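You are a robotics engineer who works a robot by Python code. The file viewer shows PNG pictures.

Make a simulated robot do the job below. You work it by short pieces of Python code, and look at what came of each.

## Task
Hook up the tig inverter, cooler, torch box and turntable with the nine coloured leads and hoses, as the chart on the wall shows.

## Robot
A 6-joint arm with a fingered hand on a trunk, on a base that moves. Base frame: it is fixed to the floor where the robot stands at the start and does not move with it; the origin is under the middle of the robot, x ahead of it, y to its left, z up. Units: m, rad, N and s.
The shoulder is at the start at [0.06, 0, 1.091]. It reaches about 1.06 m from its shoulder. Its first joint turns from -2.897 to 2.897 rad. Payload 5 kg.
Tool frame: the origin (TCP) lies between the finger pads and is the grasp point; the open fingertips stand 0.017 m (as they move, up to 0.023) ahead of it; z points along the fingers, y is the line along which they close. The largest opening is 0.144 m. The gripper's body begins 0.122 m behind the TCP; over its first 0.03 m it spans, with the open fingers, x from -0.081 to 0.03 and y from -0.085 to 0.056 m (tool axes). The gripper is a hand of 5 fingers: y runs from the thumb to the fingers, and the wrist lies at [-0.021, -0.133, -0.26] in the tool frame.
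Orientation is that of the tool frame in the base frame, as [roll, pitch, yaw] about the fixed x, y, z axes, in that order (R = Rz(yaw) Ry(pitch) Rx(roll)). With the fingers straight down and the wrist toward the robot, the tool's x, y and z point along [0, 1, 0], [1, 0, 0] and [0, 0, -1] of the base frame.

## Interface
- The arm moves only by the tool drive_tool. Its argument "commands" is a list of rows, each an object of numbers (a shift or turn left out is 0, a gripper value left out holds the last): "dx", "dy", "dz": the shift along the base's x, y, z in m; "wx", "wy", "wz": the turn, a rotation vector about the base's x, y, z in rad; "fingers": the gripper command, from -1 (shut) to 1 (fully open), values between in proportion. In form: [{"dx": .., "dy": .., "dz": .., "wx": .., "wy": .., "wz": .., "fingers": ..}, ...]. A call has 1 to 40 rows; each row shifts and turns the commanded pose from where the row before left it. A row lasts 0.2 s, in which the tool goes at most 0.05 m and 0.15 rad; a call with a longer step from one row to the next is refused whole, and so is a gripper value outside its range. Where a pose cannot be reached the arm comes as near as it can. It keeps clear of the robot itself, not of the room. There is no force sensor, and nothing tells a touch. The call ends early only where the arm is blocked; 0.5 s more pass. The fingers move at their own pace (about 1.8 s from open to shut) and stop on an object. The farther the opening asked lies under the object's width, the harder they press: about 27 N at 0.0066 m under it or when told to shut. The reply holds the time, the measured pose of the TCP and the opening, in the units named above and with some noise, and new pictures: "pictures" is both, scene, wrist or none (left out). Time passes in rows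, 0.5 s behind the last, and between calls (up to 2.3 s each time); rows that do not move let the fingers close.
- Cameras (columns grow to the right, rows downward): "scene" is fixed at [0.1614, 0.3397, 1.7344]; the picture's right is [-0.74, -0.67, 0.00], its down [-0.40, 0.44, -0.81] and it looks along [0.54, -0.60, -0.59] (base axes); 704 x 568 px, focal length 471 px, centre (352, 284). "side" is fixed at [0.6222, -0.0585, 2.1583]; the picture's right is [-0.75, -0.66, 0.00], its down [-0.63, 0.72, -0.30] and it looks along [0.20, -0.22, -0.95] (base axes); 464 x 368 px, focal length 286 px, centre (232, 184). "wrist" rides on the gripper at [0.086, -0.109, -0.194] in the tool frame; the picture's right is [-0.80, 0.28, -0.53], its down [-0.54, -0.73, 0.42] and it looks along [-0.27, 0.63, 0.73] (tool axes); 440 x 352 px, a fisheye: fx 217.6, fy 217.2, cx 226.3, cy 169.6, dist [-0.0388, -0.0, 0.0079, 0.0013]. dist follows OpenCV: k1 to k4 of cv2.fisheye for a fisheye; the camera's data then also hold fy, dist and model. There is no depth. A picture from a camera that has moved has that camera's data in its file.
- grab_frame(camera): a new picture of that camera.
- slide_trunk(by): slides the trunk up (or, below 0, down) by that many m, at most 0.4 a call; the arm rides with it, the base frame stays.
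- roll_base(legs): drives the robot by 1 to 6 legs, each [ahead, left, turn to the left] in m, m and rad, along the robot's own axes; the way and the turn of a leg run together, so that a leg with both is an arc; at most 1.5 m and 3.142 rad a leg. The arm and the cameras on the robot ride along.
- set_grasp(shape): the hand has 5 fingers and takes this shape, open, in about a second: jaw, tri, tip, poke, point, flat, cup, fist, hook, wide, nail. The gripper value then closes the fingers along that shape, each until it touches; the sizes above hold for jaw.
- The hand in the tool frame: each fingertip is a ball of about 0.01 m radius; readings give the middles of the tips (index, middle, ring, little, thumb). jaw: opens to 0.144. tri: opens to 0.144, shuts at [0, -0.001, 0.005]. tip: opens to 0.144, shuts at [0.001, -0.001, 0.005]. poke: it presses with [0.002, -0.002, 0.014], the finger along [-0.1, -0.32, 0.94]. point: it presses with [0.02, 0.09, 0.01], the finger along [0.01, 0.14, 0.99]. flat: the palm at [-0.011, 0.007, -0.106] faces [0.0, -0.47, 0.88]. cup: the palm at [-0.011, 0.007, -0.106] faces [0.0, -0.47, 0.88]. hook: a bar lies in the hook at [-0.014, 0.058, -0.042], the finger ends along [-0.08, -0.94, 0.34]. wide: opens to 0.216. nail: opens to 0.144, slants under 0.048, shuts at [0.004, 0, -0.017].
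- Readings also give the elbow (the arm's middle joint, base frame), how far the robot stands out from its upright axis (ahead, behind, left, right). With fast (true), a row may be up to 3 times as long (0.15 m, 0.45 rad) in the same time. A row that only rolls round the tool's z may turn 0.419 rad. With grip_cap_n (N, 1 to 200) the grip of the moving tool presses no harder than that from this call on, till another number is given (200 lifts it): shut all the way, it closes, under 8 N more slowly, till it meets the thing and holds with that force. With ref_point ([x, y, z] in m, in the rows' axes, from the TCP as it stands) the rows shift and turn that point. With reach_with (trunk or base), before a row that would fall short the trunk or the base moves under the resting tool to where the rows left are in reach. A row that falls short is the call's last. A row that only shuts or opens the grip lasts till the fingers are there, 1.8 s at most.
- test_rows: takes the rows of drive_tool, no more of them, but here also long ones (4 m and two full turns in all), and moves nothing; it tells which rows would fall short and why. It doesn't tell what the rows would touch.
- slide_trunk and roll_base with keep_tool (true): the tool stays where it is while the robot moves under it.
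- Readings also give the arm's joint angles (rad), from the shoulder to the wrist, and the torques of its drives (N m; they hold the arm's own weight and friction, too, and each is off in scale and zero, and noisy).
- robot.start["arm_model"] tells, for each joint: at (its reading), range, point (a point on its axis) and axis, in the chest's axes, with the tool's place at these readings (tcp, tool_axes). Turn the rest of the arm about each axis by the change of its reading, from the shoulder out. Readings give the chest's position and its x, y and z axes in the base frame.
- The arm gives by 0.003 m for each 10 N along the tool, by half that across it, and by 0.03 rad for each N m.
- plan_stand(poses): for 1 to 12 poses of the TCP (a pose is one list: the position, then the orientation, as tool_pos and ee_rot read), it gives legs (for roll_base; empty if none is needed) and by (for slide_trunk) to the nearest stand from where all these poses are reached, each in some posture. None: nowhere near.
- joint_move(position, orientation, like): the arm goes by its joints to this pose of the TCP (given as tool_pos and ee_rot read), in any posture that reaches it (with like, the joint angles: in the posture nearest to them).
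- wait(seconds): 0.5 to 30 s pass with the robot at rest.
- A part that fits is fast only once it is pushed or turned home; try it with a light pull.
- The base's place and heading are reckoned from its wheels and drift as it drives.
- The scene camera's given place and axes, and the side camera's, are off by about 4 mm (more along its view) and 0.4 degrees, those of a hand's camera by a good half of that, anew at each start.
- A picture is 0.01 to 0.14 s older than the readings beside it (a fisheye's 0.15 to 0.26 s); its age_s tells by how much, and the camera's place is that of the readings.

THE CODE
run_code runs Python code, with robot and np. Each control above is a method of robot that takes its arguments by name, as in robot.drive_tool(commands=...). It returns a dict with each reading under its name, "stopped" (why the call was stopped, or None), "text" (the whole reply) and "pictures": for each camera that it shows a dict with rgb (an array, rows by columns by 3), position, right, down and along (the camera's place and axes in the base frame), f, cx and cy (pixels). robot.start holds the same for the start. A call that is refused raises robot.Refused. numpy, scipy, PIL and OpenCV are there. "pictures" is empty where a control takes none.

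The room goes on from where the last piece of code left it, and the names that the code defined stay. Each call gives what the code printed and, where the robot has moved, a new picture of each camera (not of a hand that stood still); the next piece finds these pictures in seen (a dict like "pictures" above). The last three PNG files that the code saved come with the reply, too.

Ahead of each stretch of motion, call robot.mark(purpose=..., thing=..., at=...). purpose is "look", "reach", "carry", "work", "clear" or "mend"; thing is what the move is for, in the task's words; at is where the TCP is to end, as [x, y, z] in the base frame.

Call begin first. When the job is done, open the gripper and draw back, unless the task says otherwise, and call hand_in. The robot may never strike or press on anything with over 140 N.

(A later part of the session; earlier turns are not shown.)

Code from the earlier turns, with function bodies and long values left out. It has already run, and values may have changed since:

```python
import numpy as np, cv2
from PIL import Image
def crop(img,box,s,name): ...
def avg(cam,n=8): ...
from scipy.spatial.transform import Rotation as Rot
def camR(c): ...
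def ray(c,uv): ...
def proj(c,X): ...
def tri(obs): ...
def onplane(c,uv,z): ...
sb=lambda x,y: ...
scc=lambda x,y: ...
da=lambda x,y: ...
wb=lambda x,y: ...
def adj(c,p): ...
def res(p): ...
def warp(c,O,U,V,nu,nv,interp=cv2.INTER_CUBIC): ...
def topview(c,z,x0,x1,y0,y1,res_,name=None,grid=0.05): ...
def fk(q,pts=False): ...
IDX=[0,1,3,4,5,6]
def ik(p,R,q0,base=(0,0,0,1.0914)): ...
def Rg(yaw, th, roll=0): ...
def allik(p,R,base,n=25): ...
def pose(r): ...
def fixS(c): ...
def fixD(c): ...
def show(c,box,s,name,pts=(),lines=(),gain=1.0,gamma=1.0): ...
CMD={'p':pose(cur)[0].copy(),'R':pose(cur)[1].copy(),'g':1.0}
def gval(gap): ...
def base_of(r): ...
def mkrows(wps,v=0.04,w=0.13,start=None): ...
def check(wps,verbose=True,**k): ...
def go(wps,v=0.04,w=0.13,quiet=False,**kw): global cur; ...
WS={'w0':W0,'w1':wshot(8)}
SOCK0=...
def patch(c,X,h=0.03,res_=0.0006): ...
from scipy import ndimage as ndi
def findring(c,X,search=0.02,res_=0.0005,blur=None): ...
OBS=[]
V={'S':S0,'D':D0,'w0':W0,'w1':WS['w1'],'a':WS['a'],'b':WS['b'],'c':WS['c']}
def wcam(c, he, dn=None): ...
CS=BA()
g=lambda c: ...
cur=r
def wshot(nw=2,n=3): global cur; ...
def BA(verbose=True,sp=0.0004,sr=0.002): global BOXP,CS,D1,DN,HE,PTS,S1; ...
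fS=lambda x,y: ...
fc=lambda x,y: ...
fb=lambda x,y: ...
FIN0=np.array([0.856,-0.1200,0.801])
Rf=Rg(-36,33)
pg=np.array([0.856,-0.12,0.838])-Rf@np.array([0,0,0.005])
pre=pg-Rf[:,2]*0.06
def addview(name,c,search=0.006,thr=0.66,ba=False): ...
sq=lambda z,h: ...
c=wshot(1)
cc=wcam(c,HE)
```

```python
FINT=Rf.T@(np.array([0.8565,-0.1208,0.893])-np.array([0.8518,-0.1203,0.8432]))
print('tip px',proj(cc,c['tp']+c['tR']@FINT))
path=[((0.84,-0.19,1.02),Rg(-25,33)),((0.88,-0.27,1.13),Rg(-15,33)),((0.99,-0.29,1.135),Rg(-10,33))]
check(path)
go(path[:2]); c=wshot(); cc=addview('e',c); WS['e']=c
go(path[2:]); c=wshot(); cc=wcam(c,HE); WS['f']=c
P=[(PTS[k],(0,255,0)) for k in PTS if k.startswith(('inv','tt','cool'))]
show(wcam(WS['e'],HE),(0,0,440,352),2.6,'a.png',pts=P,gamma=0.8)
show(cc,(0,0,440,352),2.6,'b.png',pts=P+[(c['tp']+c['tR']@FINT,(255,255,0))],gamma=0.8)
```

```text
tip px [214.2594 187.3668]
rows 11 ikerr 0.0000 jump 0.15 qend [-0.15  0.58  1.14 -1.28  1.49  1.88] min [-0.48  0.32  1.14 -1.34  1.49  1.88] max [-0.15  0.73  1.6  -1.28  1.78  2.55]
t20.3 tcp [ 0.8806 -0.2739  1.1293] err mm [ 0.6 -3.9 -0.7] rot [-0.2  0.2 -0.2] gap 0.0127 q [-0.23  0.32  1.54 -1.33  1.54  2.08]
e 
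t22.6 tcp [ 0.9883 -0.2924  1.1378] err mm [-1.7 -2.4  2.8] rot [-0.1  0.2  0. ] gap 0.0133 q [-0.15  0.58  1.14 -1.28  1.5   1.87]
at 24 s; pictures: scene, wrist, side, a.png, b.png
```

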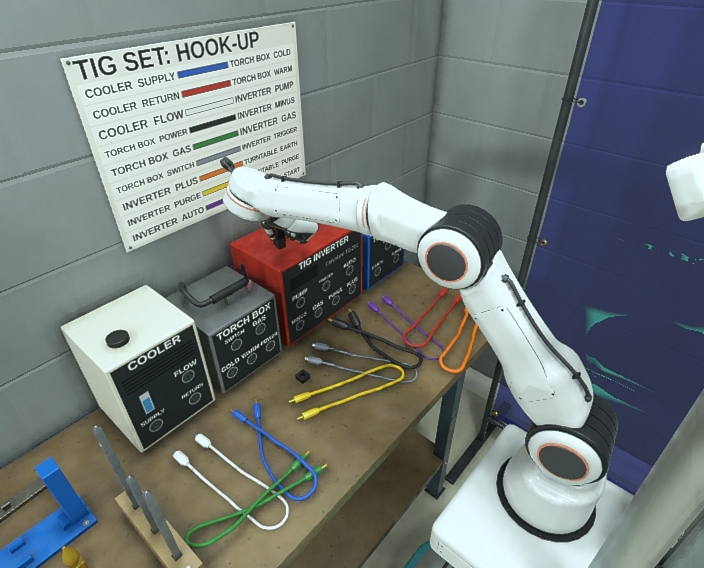

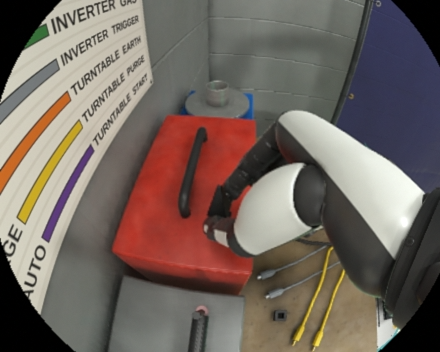

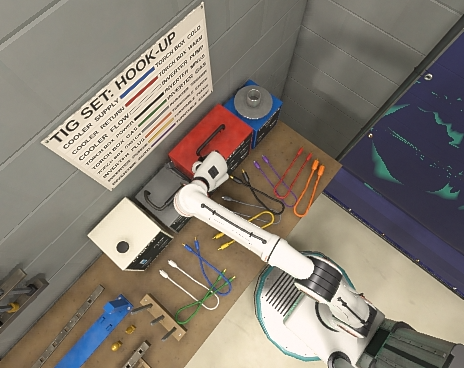

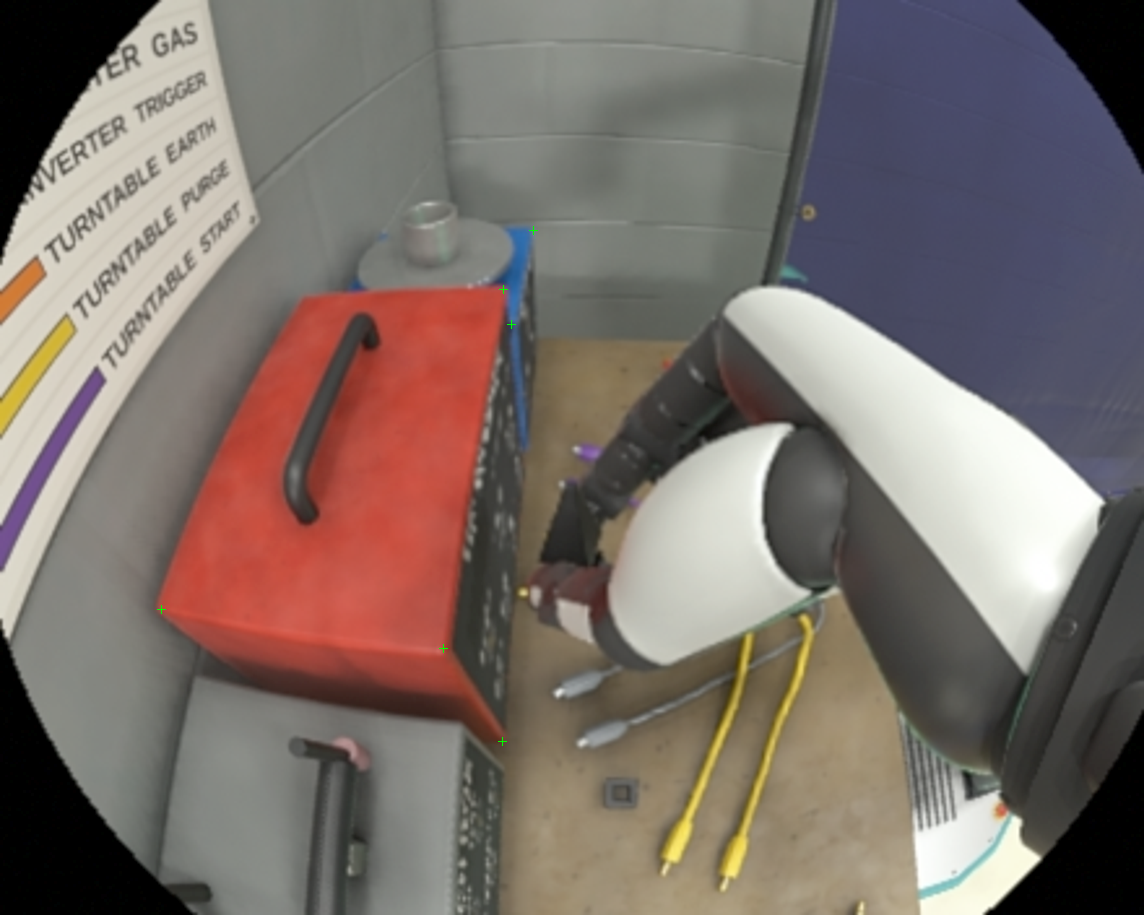

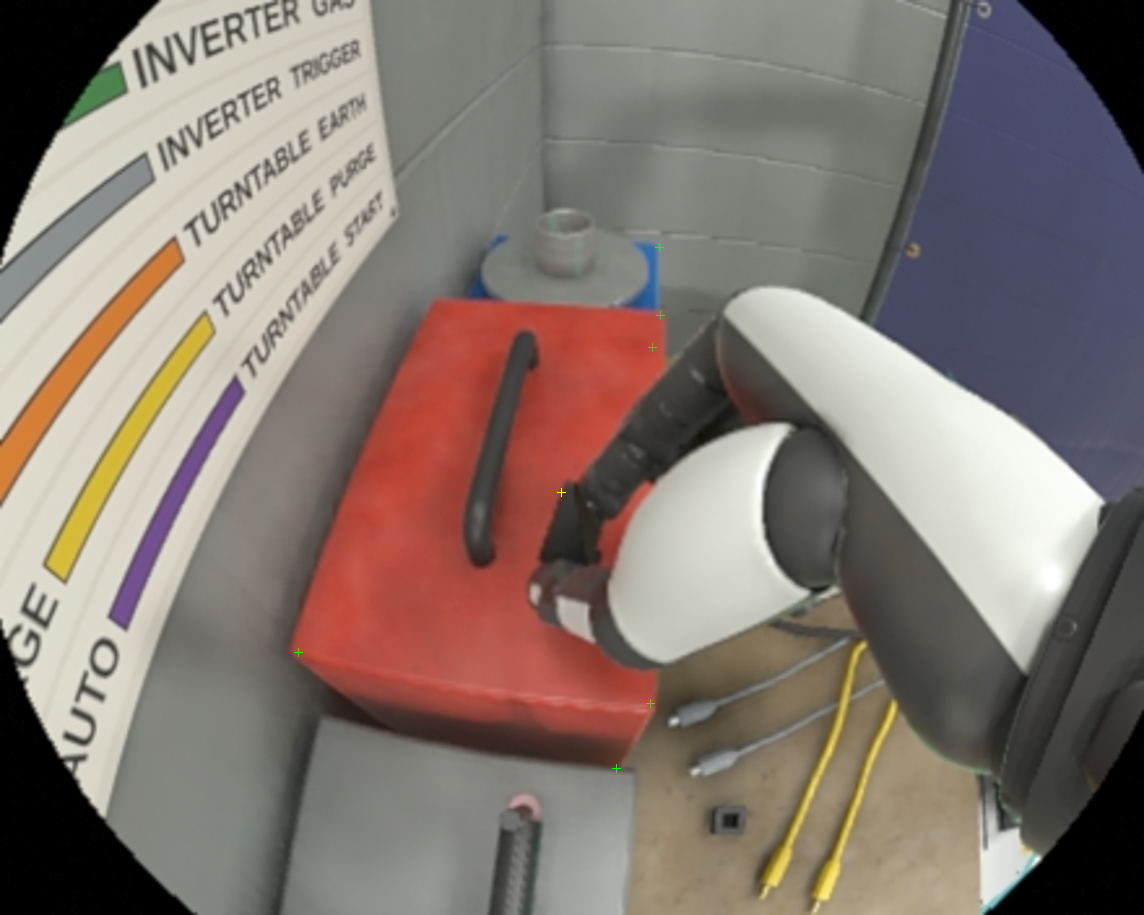

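```python
def sync(c):
    CMD['p']=c['tp'].copy()
sync(c)
go([(np.array([0.988,-0.293,1.114]),None,None,0.015),(np.array([0.988,-0.293,1.1085]),None,None,0.004)])
c=wshot(); cc=wcam(c,HE); print(c['tp'],c['tips'][[0,4]],cur['joint torques'])
a=show(wcam(WS['f'],HE),(180,165,260,255),7,None,gamma=0.7); b=show(cc,(180,165,260,255),7,None,gamma=0.7)
s=fixS(avg('scene',4)[0]); d=show(s,(260,220,305,270),12.6,None,gamma=0.7,lines=[([[0.992,-0.294,1.068],[0.992,-0.294,1.16]],(0,255,0))])
Image.fromarray(np.hstack([a,b,d])).save('a.png')
```

```text
t24.8 tcp [ 0.99   -0.2934  1.1111] err mm [ 2.  -0.4  2.6] rot [-0.3 -0.2 -0.1] gap 0.0131 q [-0.15  0.59  1.19 -1.28  1.44  1.95]
[ 0.9903 -0.2935  1.1111] [[ 0.0016  0.014   0.0058]
 [ 0.0004 -0.015   0.0041]] [0.22, -32.29, 1.25, -12.66, -1.66, -0.72, -0.49]
at 26 s; pictures: scene, wrist, side, a.png
```

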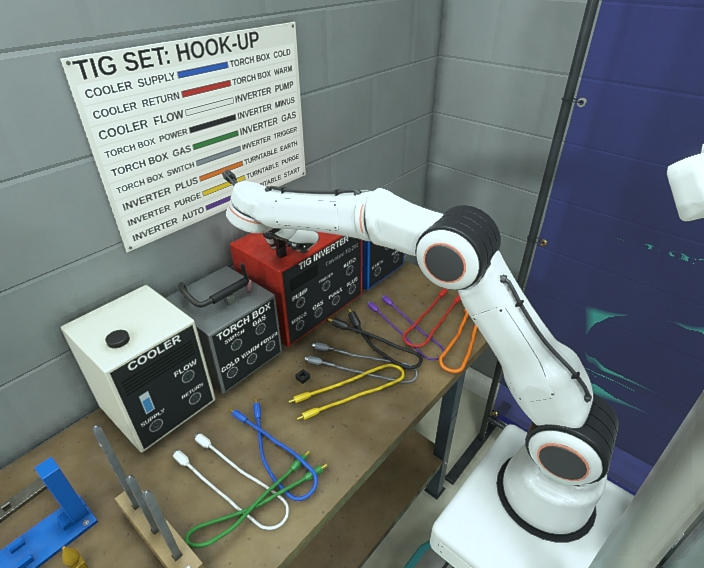

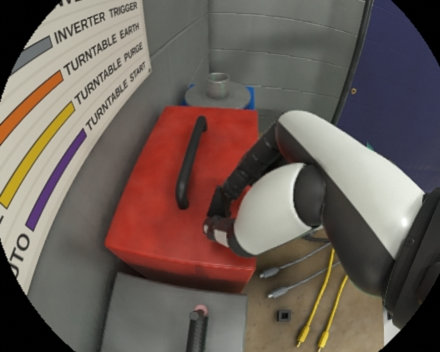

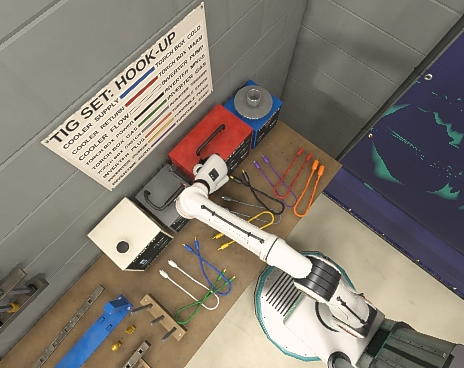

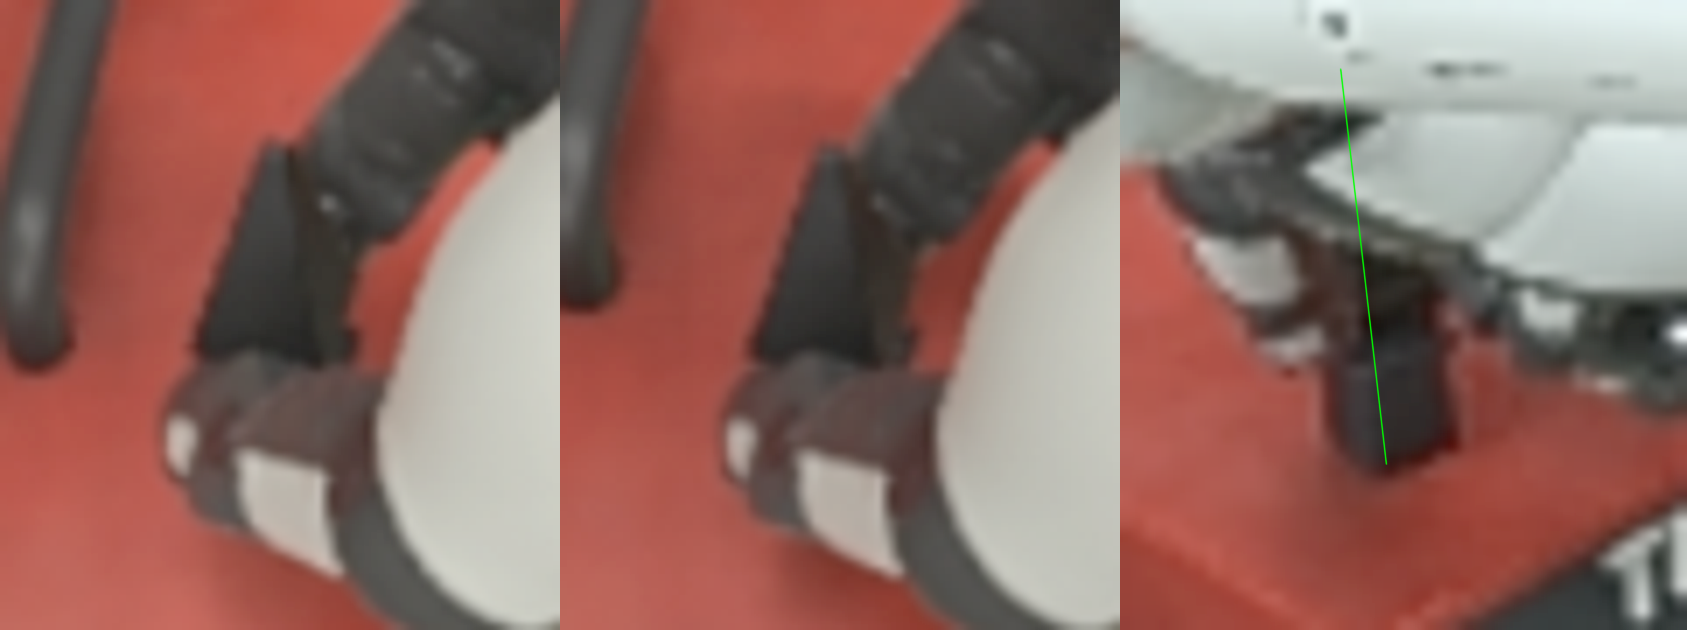

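```python
c0=c
go([(CMD['p']+[0,0,-0.003],None,None,0.003)])
c=wshot(); cc=wcam(c,HE); print(c['tp'],c['tips'][[0,4]],cur['joint torques'])
a=show(wcam(c0,HE),(180,165,260,255),7,None,gamma=0.7); b=show(cc,(180,165,260,255),7,None,gamma=0.7)
s=fixS(avg('scene',4)[0]); d=show(s,(260,220,305,270),12.6,None,gamma=0.7,lines=[([[0.992,-0.294,1.068],[0.992,-0.294,1.16]],(0,255,0))])
Image.fromarray(np.hstack([a,b,d])).save('a.png')
```

```text
t26.2 tcp [ 0.9901 -0.2942  1.109 ] err mm [ 2.1 -1.2  3.5] rot [-0.2 -0.5 -0. ] gap 0.0122 q [-0.15  0.59  1.19 -1.28  1.44  1.95]
[ 0.9899 -0.294   1.109 ] [[ 0.0016  0.014   0.0058]
 [ 0.0012 -0.0146  0.0047]] [0.09, -28.21, 1.34, -10.15, -0.62, -0.24, -0.7]
at 27 s; pictures: scene, wrist, side, a.png
```

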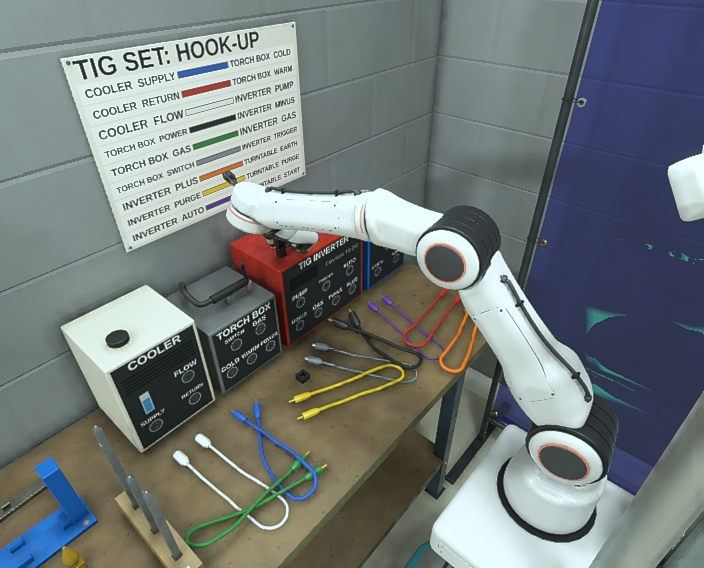

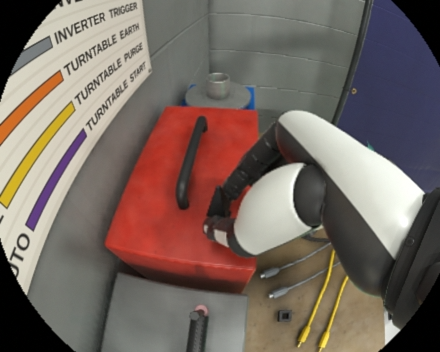

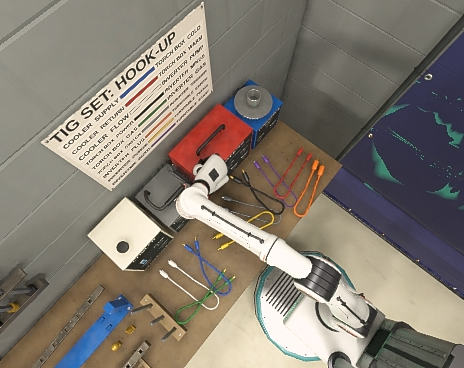

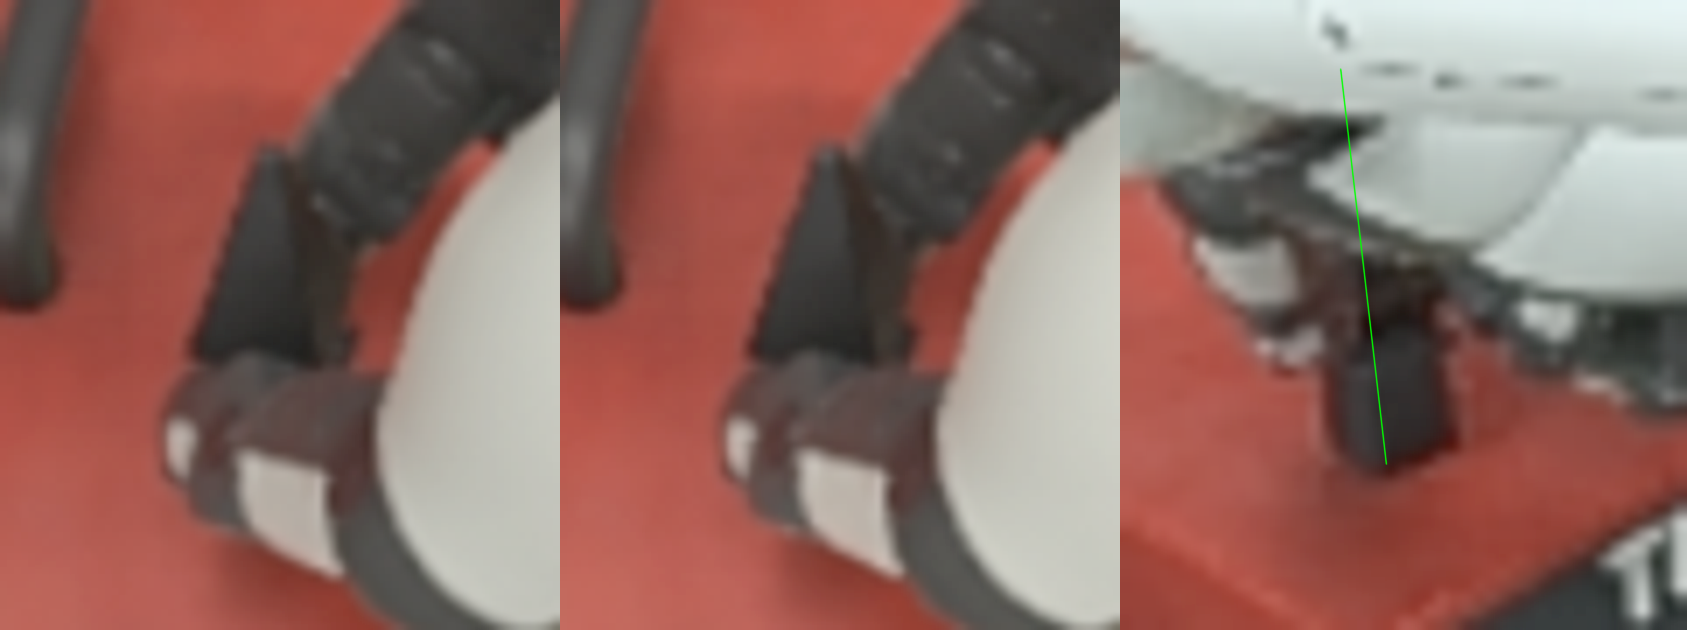

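```python
robot.mark(purpose='clear',thing='finial',at=[0.88,-0.22,1.16])
go([(CMD['p']+[0,0,0.003],None,None),(None,None,0.02),(None,None,0.03),(None,None,0.048)],quiet=True)
FINPARK=CMD['p'].copy(); 
Rn=CMD['R']
go([(CMD['p']-Rn[:,2]*0.03+[-0.02,0.003,0],None,None,0.02),((0.88,-0.22,1.15),Rg(-5,33),0.04)])
c=wshot(); cc=addview('g',c)
show(cc,(60,100,300,330),4,'a.png',gamma=0.8)
```

```text
t31.2 tcp [ 0.8836 -0.2188  1.1492] err mm [ 3.6  1.2 -0.8] rot [-0.  -0.1 -0.2] gap 0.0422 q [-0.3   0.26  1.56 -1.3   1.47  2.02]
g
at 32 s; pictures: scene, wrist, side, a.png
```

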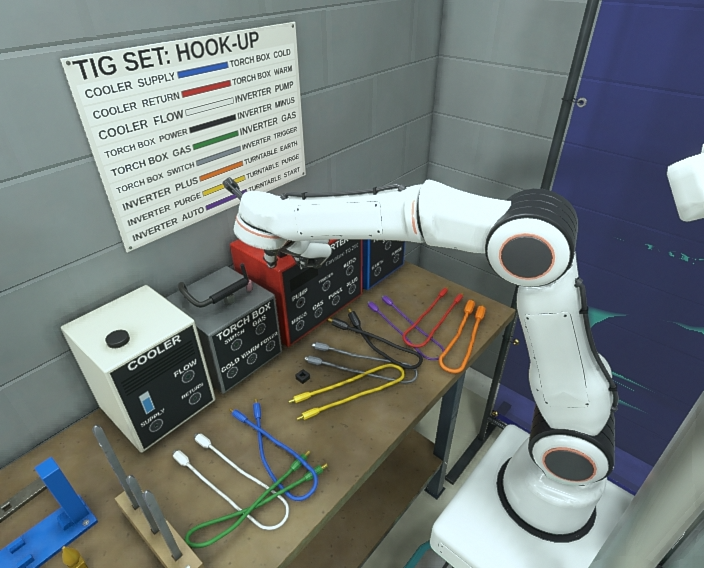

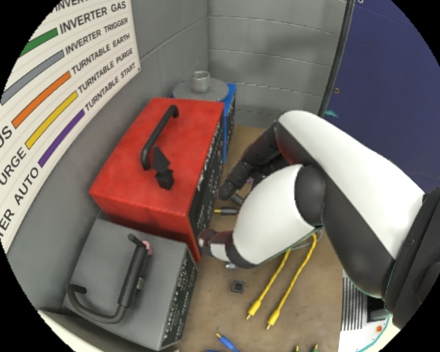

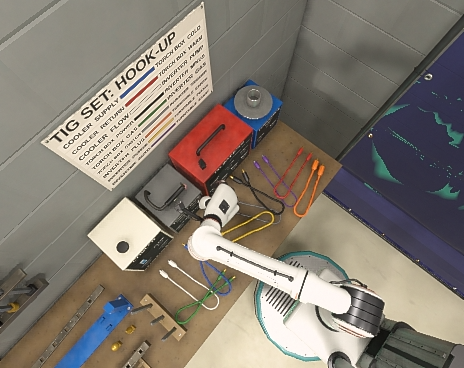

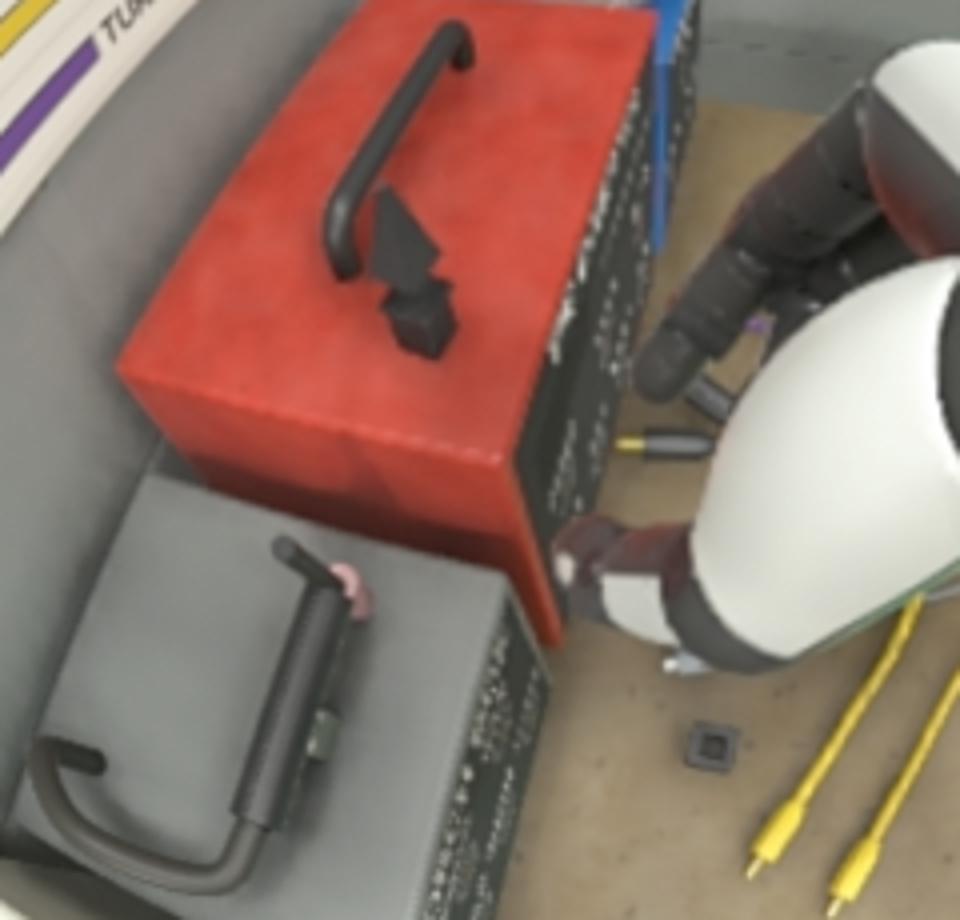

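```python
sync(c)
path=[((0.84,-0.08,1.0),Rg(0,31),0.04),((0.825,-0.009,0.885),Rg(2,30),0.036)]
check(path)
robot.mark(purpose='reach',thing='blue hose plug',at=[0.86,-0.011,0.815])
go(path); c=wshot(); cc=addview('h',c); WS['h']=c
for k in 'efg': V.pop(k,None)
BA(3)
a=topview(CS['h'],0.811,0.80,0.91,-0.09,0.02,0.0002,None,0.01); b=topview(CS['d'],0.811,0.80,0.91,-0.09,0.02,0.0002,None,0.01); c_=topview(CS['c'],0.811,0.80,0.91,-0.09,0.02,0.0002,None,0.01)
Image.fromarray(np.hstack([a,b,c_])).save('a.png')
```

```text
rows 10 ikerr 0.0000 jump 0.07 qend [-0.66  0.65  1.67 -1.3   1.31  2.58] min [-0.66  0.27  1.61 -1.31  1.31  2.08] max [-0.34  0.65  1.72 -1.3   1.45  2.58]
t34.7 tcp [ 0.8213 -0.0098  0.8825] err mm [-3.7 -0.8 -2.5] rot [-0.1 -0.1  0.1] gap 0.0383 q [-0.67  0.64  1.69 -1.31  1.3   2.6 ]
h  SUPPLY:0.96(-0.0,1.4) RETURN:0.95(-0.2,0.7) FLOW:0.94(-0.3,0.7) COLD:0.88(-0.2,-0.0) WARM:0.84(-0.3,-0.1) POWER:0.77(-0.1,-0.3) SWITCH:0.94(-0.3,-0.3) TGAS:0.87(-0.1,-0.4) PUMP:0.70(-0.2,-0.4)
HE [ 0.0021  0.0013 -0.0003  0.0002 -0.001  -0.0016] sd [0.0011 0.0015 0.0015 0.0019 0.002  0.0024]
box [ 0.9379  0.941   0.945   0.9489 -0.0156 -0.0148 -0.0145 -0.0151  0.8619  0.0748 -0.0002 -0.015 ] sd [0.0013 0.001  0.0011 0.0018] 0.00225966677663121
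c 14 rms 0.21 [-0.1  0.  -0.   0.1 -0.1  0.2]
d 4 rms 0.04 [0.1 0.  0.  0.4 0.1 0. ]
h 9 rms 0.04 [-0.1 -0.1 -0.1  0.5  0.4 -0.9]
at 36 s; pictures: scene, wrist, side, a.png
```

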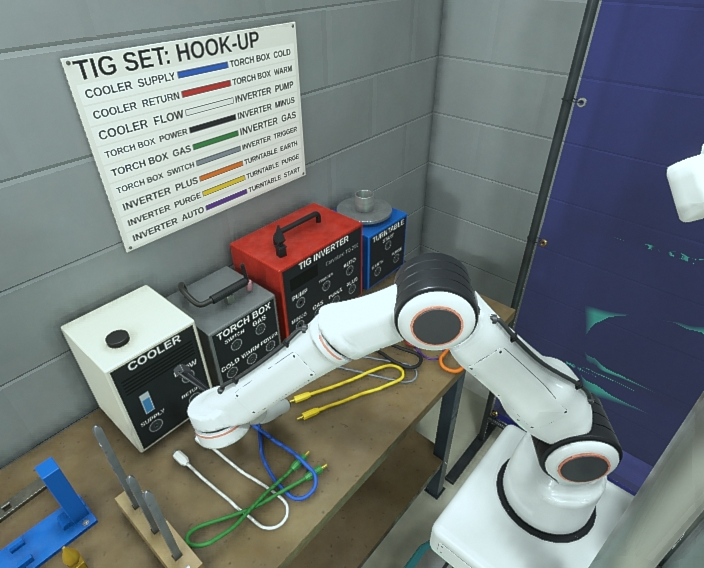

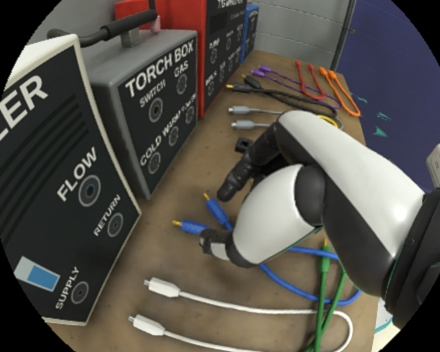

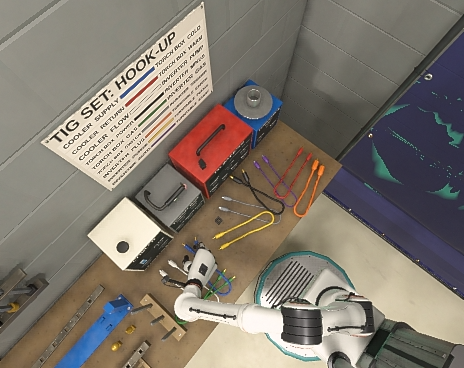

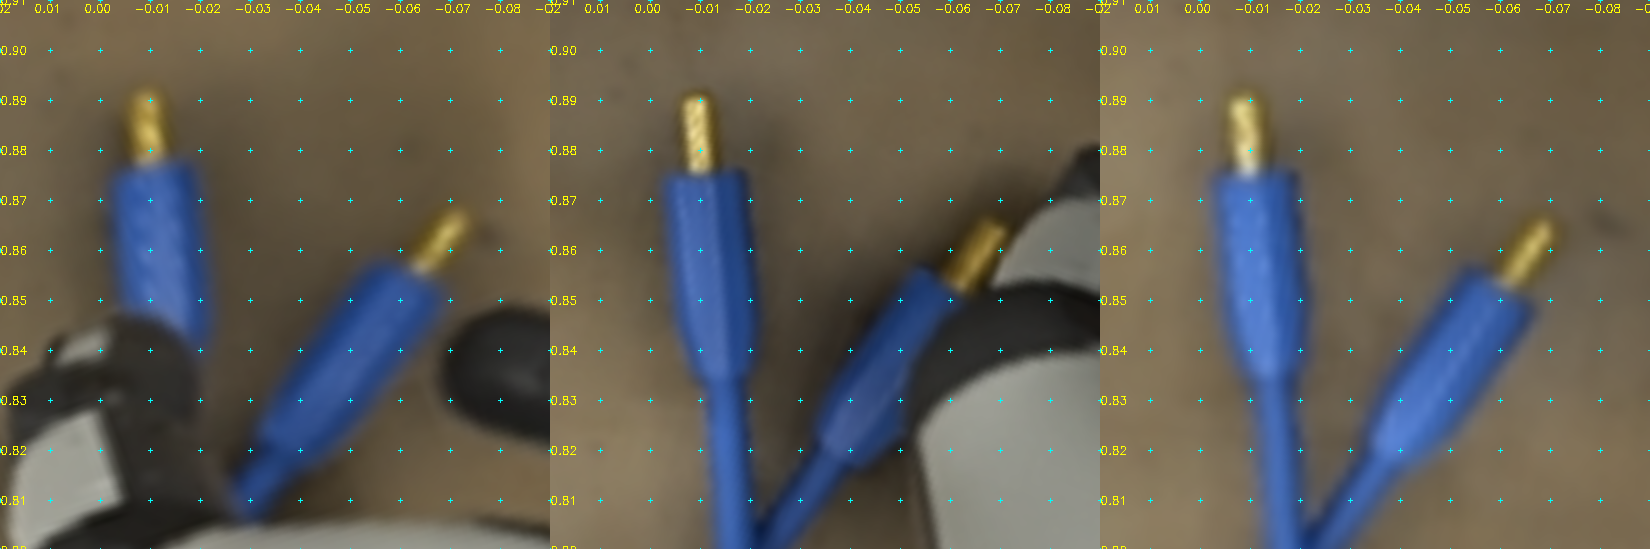

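```python
# plug profiles: (s from face, radius); s>0 is the pin
PROF={'hose':[[(0.015,0.0028),(0,0.0031)],[(0,0.0082),(-0.028,0.0082),(-0.042,0.0055)]]}
def axis(yaw,pit=0): 
    y,p=np.radians([yaw,pit]); return np.array([np.cos(y)*np.cos(p),np.sin(y)*np.cos(p),np.sin(p)])
def ring3(C,a,r,n=24):
    u=np.cross(a,[0.13,0.2,1]);u/=np.linalg.norm(u);v=np.cross(a,u);t=np.linspace(0,2*np.pi,n+1)
    return C+r*(np.cos(t)[:,None]*u+np.sin(t)[:,None]*v)
def plug_lines(c,Fc,a,kind,col=(255,0,255)):
    L=[]
    for part in PROF[kind]:
        for sgn in(1,-1):
            pts=[]
            for s,r in part:
                C=Fc+a*s; n=np.cross(a,C-c['position']); n/=np.linalg.norm(n); pts.append(C+sgn*r*n)
            L.append((pts,col))
        L.append((ring3(Fc+a*part[0][0],a,part[0][1]),col))
    return L
BALL=np.array([0.0005,0,0.005])
def grasp_pose(face,yaw,back=0.02,th=30,roll=0,z=None):
    R=Rg(yaw,th,roll); g=np.array(face)-axis(yaw)*back
    if z is not None: g[2]=z
    return g-R@BALL,R
face=np.array([0.876,-0.0102,0.811]); pg,Rp=grasp_pose(face,4.5,z=0.8125)
sync(c)
go([(pg+[-0.008,0,0.03],Rp,0.034),(pg+[0,0,0.008],Rp,None,0.015)])
c=wshot(); cc=addview('i',c); print(c['tp']-pg,cur['joint torques'])
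def tipsP(c): return [(c['tp']+c['tR']@c['tips'][i],(255,0,0)) for i in(0,4)]
show(cc,(165,165,265,255),9,'a.png',pts=tipsP(c),lines=plug_lines(cc,face,axis(4.5),'hose'),gamma=0.7)
```

```text
t37.0 tcp [ 0.8535 -0.0113  0.8256] err mm [0.4 0.7 1. ] rot [-0.3  0.2 -0.1] gap 0.0343 q [-0.62  0.78  1.61 -1.34  1.21  2.65]
i  SUPPLY:0.94(0.5,-0.4) RETURN:0.94(0.2,-0.1) FLOW:0.89(0.4,0.4) COLD:0.91(-0.1,0.1) WARM:0.84(-0.0,-0.0) POWER:0.78(-0.2,0.0) SWITCH:0.96(-0.0,0.2) TGAS:0.85(-0.1,0.1)
[0.0002 0.0009 0.0092] [0.22, -34.96, 1.13, -10.81, -1.78, 0.86, -0.33]
at 38 s; pictures: scene, wrist, side, a.png
```

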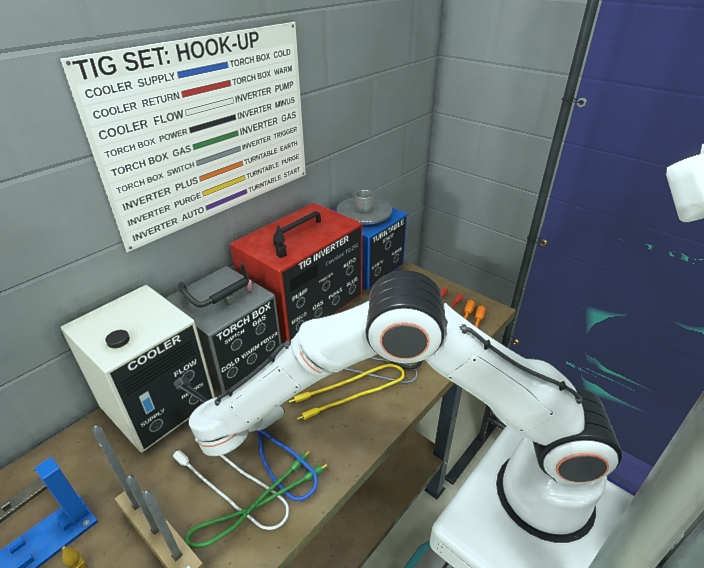

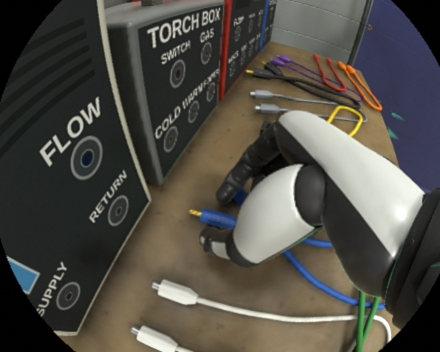

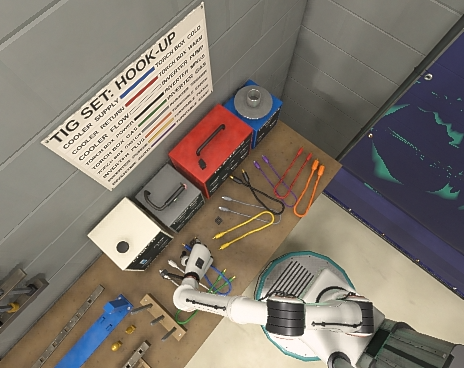

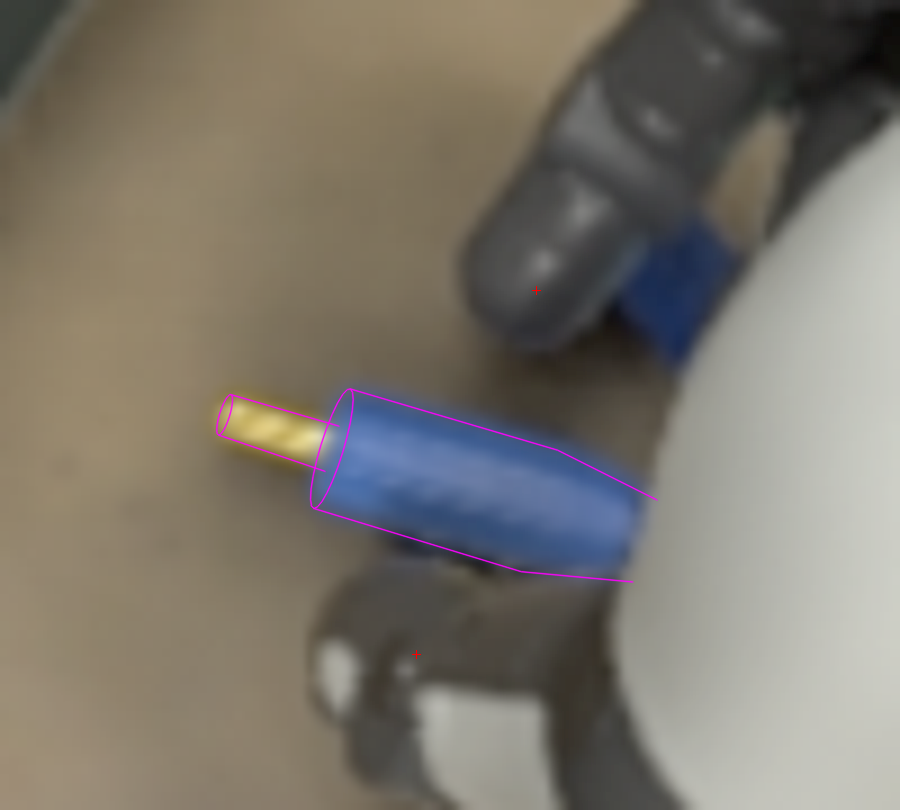

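```python
def jac(q,b):
    p,R,pts=fk(q,True); J=np.zeros((6,6))
    for n,i in enumerate(IDX):
        dq=np.array(q,float).copy(); dq[i]+=1e-4; p2,R2=fk(dq); J[:3,n]=(p2-p)/1e-4; J[3:,n]=Rot.from_matrix(R2@R.T).as_rotvec()/1e-4
    return J
def force(t1,t0,q=None):
    q=np.array(cur['joint angles']) if q is None else q
    J=jac(q,None)[:3]; d=(np.array(t1)-np.array(t0))[IDX]
    return np.round(-np.linalg.lstsq(J.T,d,rcond=None)[0],1)   # force on the hand, approx base axes
t0=cur['joint torques']; sync(c)
go([(pg+[0,0,0.004],None,None,0.005)]); t1=cur['joint torques']; print(force(t1,t0),np.array(cur['fingertips'])[[0,4]])
go([(pg,None,None,0.004)]); t2=cur['joint torques']; print(force(t2,t0),np.array(cur['fingertips'])[[0,4]])
```

```text
t38.7 tcp [ 0.8531 -0.0131  0.8209] err mm [-0.  -1.1  0.3] rot [-0.3  0.2 -0. ] gap 0.0345 q [-0.62  0.79  1.61 -1.34  1.2   2.66]
[ 1.5  0.8 -1.9] [[ 0.0008  0.0265  0.0056]
 [-0.0001 -0.0274  0.0041]]
t39.3 tcp [ 0.8534 -0.012   0.8184] err mm [ 0.3 -0.   1.8] rot [-0.2  0.1 -0. ] gap 0.0347 q [-0.62  0.79  1.61 -1.34  1.19  2.66]
[0.2 0.7 2.5] [[ 0.0008  0.0265  0.0056]
 [-0.0001 -0.0274  0.0041]]
at 39 s; pictures: scene, wrist, side
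```

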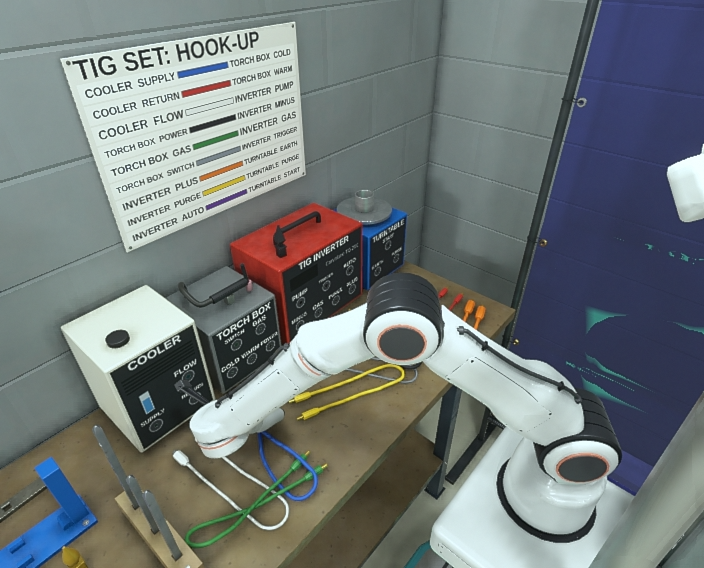

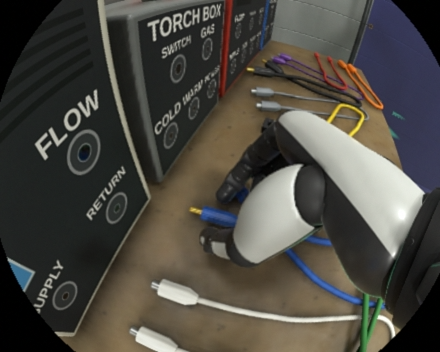

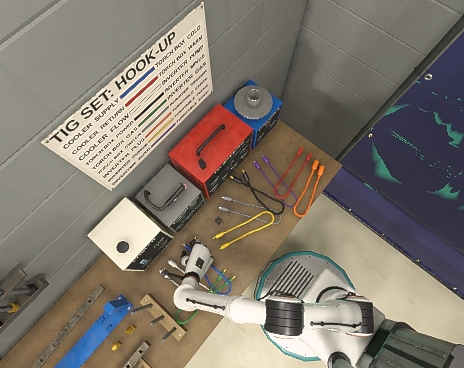

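```python
go([(None,None,-1)],grip_cap_n=200)
c=wshot(); cc=wcam(c,HE); print(c['tp'],c['tips'][[0,4]],c['gap'],force(cur['joint torques'],t0)); WS['g1']=c
a=show(cc,(165,165,265,255),8,None,pts=tipsP(c),lines=plug_lines(cc,face,axis(4.5),'hose'),gamma=0.7)
robot.mark(purpose='carry',thing='blue hose plug to cooler SUPPLY',at=[0.895,0.145,0.866])
go([(CMD['p']+[0,0,0.008],None,None,0.008),(CMD['p']+[0,0.01,0.05],None,None,0.025)])
c2=wshot(); cc2=wcam(c2,HE); print(c2['tp'],c2['tips'][[0,4]],c2['gap']); WS['g2']=c2
Ft=c['tR'].T@(face-c['tp']); At=c['tR'].T@axis(4.5)
b=show(cc2,(165,165,265,255),8,None,pts=tipsP(c2),lines=plug_lines(cc2,c2['tp']+c2['tR']@Ft,c2['tR']@At,'hose'),gamma=0.7)
Image.fromarray(np.hstack([a,b])).save('a.png')
```

```text
t40.8 tcp [ 0.8558 -0.012   0.8189] err mm [ 2.7 -0.   2.3] rot [-0.  0.  0.] gap 0.0082 q [-0.62  0.79  1.61 -1.34  1.19  2.67]
[ 0.8576 -0.0111  0.8236] [[ 0.0078  0.0061  0.0042]
 [ 0.0012 -0.0068  0.0005]] 0.0058 [ 3.1 -0.4 18.9]
t43.1 tcp [ 0.8534 -0.002   0.8676] err mm [ 0.3 -0.   1. ] rot [-0.1  0.1 -0.1] gap 0.0003 q [-0.64  0.71  1.6  -1.31  1.26  2.56]
[ 0.8535 -0.0022  0.8673] [[ 0.003   0.0037  0.005 ]
 [-0.0025 -0.0081  0.0028]] 0.0003
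at 44 s; pictures: scene, wrist, side, a.png
```

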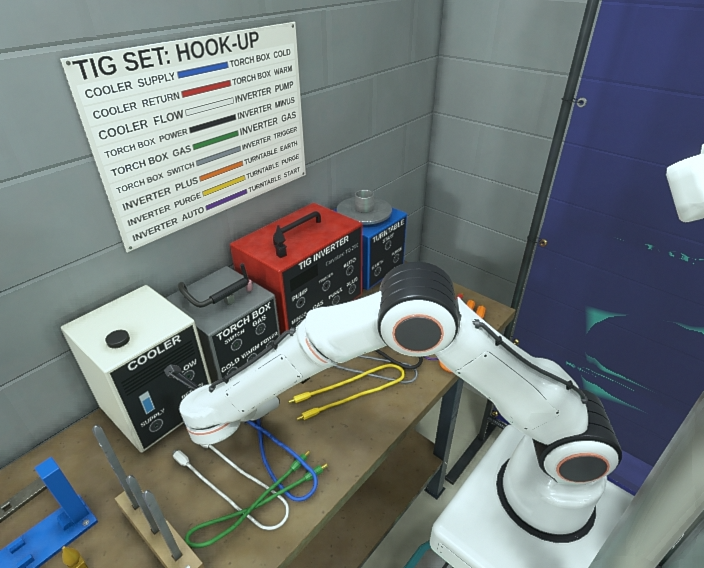

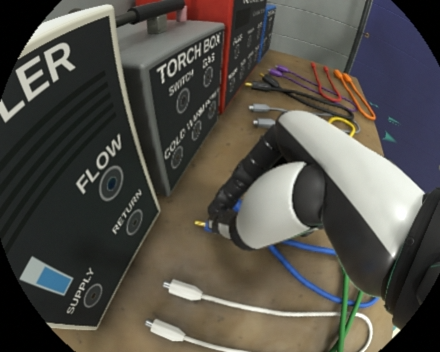

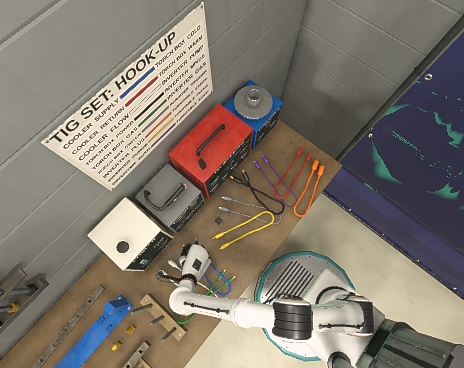

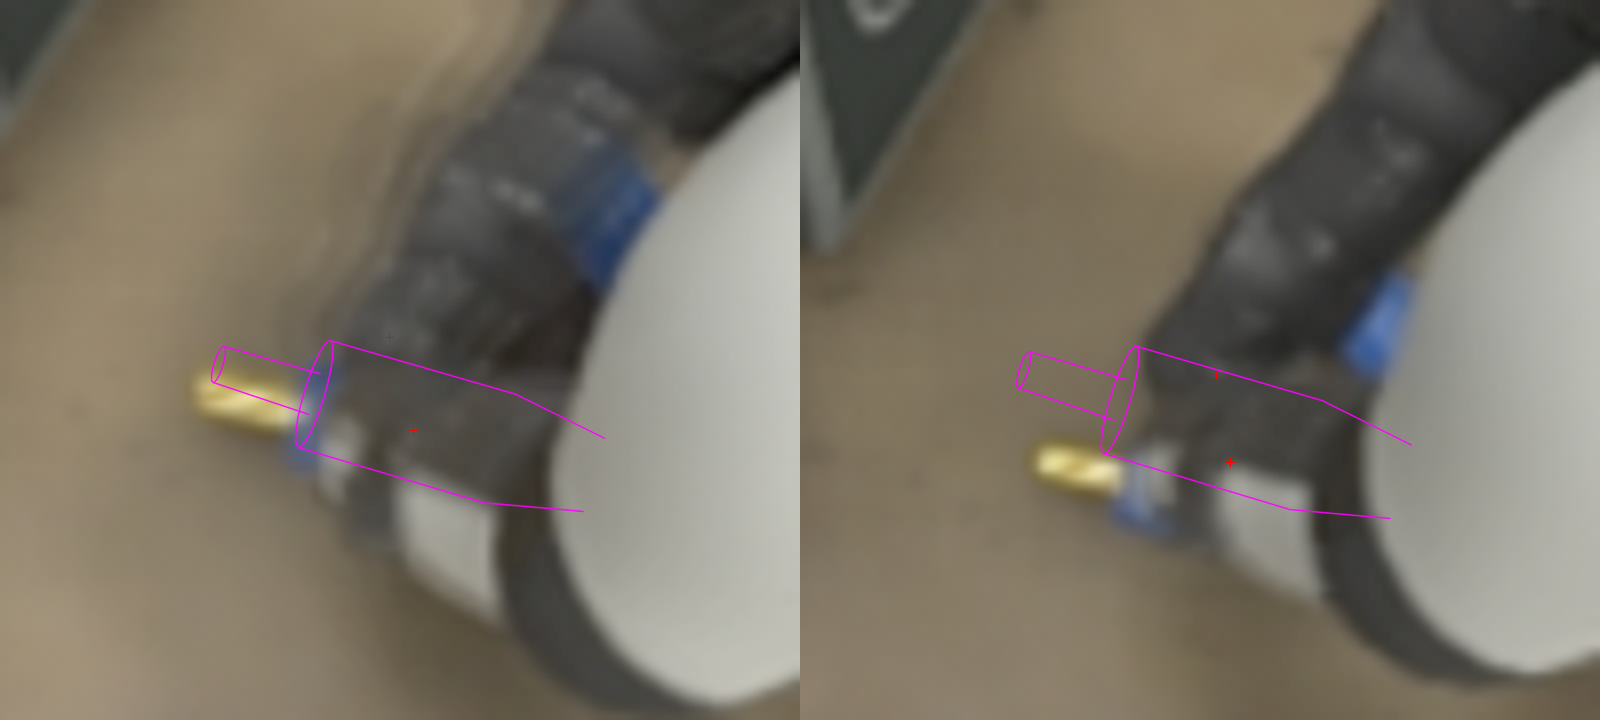

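```python
c=WS['g2']; cc=addview('j',c); BA(3)
def sweep(c1,c2,x0,x1,y0,y1,zs):
    out=[]
    for z in zs:
        f=lambda c:(lambda g:ndi.gaussian_filter(g,2)-ndi.gaussian_filter(g,12))(topview(c,z,x0,x1,y0,y1,0.0005,None,0).astype(np.float32).mean(2))
        a,b=f(c1),f(c2); out.append(np.sum(a*b)/np.sqrt(np.sum(a*a)*np.sum(b*b)))
    return np.round(out,2)
zs=np.arange(0.796,0.812,0.002); print(zs)
E=wcam(WS['e'],HE);G=wcam(WS['g'],HE) if 'g' in WS else None
for n1,n2,box in [('b','c',(0.86,0.925,-0.235,-0.14)),('b','d',(0.86,0.925,-0.235,-0.14)),('c','d',(0.86,0.925,-0.235,-0.14)),('c','h',(0.885,0.93,-0.2,-0.03)),('d','h',(0.885,0.93,-0.2,-0.03)),('c','i',(0.885,0.93,-0.2,-0.03)),('a','b',(0.78,0.92,-0.8,-0.63))]:
    print(n1,n2,sweep(CS[n1],CS[n2],*box,zs))
# white plugs as height check
ims=[topview(CS[k],0.813,0.81,0.90,0.06,0.17,0.0002,None,0.01) for k in('h','i','j')]
ims2=[topview(CS[k],0.813,0.80,0.93,-0.29,-0.18,0.0002,None,0.01) for k in('b','c','d')]
Image.fromarray(np.vstack([np.hstack(ims),np.hstack(ims2)[:,:np.hstack(ims).shape[1]]])).save('a.png')
```

```text
j  SUPPLY:0.96(-0.1,-0.0) RETURN:0.95(-0.3,-0.0) FLOW:0.93(-0.2,0.1) COLD:0.84(-0.5,0.1) WARM:0.79(-0.6,0.1) POWER:0.71(-0.6,0.0) SWITCH:0.94(-0.5,0.0) TGAS:0.83(-0.5,0.1)
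HE [ 0.0017  0.0015 -0.0006  0.0006 -0.0017 -0.002 ] sd [0.001  0.0014 0.0015 0.0017 0.0019 0.0021]
box [ 0.9385  0.9415  0.9453  0.949  -0.0154 -0.0144 -0.0139 -0.0146  0.8614  0.0749 -0.0004 -0.0146] sd [0.0011 0.0009 0.0011 0.0017] 0.002137626763118406
h 9 rms 0.05 [ 0.1 -0.2 -0.2  0.2  0.5 -0.4]
i 8 rms 0.05 [0.  0.3 0.2 0.8 0.  0.1]
j 8 rms 0.05 [-0.2 -0.1  0.  -0.4  0.2 -1.1]
[0.796 0.798 0.8   0.802 0.804 0.806 0.808 0.81  0.812]
b c [0.41 0.48 0.54 0.58 0.6  0.59 0.55 0.51 0.47]
b d [0.08 0.18 0.28 0.35 0.37 0.35 0.3  0.27 0.26]
c d [0.62 0.66 0.69 0.71 0.72 0.73 0.73 0.71 0.67]
c h [0.54 0.61 0.65 0.67 0.67 0.66 0.65 0.64 0.64]
d h [0.58 0.64 0.68 0.7  0.7  0.69 0.67 0.65 0.64]
c i [0.51 0.58 0.64 0.65 0.64 0.61 0.6  0.6  0.62]
a b [0.48 0.5  0.52 0.51 0.48 0.44 0.39 0.32 0.26]
Traceback (most recent call last):
  File "code27", line 16, in <module>
    Image.fromarray(np.vstack([np.hstack(ims),np.hstack(ims2)[:,:np.hstack(ims).shape[1]]])).save('a.png')
                    ~~~~~~~~~^^^^^^^^^^^^^^^^^^^^^^^^^^^^^^^^^^^^^^^^^^^^^^^^^^^^^^^^^^^^^^
ValueError: all the input array dimensions except for the concatenation axis must match exactly, but along dimension 1, the array at index 0 has size 1650 and the array at index 1 has size 1647
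at 44 s; pictures: none, as the robot has not moved
```

```python
ZT=0.8035
robot.mark(purpose='mend',thing='blue hose plug, grip anew with the nail pinch',at=[0.86,-0.011,0.80])
cur=robot.set_grasp(shape='nail'); CMD['g']=1.0; print(cur['finger_gap'],cur['fingertips'])
go([(None,None,0.032)])
c=wshot(); cc=wcam(c,HE); print(c['gap'],c['tips']); WS['n1']=c
a=show(cc,(140,140,300,280),6,'a.png',pts=tipsP(c),gamma=0.6)
```

```text
0.1345 [[-0.0001, 0.074, 0.006], [-0.0119, -0.004, -0.0714], [-0.0348, -0.0089, -0.0818], [-0.0513, -0.0113, -0.0911], [-0.0001, -0.0779, 0.0044]]
t47.9 tcp [ 0.8535 -0.0022  0.8672] err mm [ 0.4 -0.2  0.6] rot [-0.1  0.1 -0.1] gap 0.0338 q [-0.64  0.72  1.6  -1.32  1.26  2.56]
0.0329 [[ 0.0028  0.0263 -0.0168]
 [-0.0116 -0.0061 -0.0663]
 [-0.0346 -0.0099 -0.0779]
 [-0.0512 -0.0125 -0.088 ]
 [ 0.0025 -0.0279 -0.0177]]
at 49 s; pictures: scene, wrist, side, a.png
```

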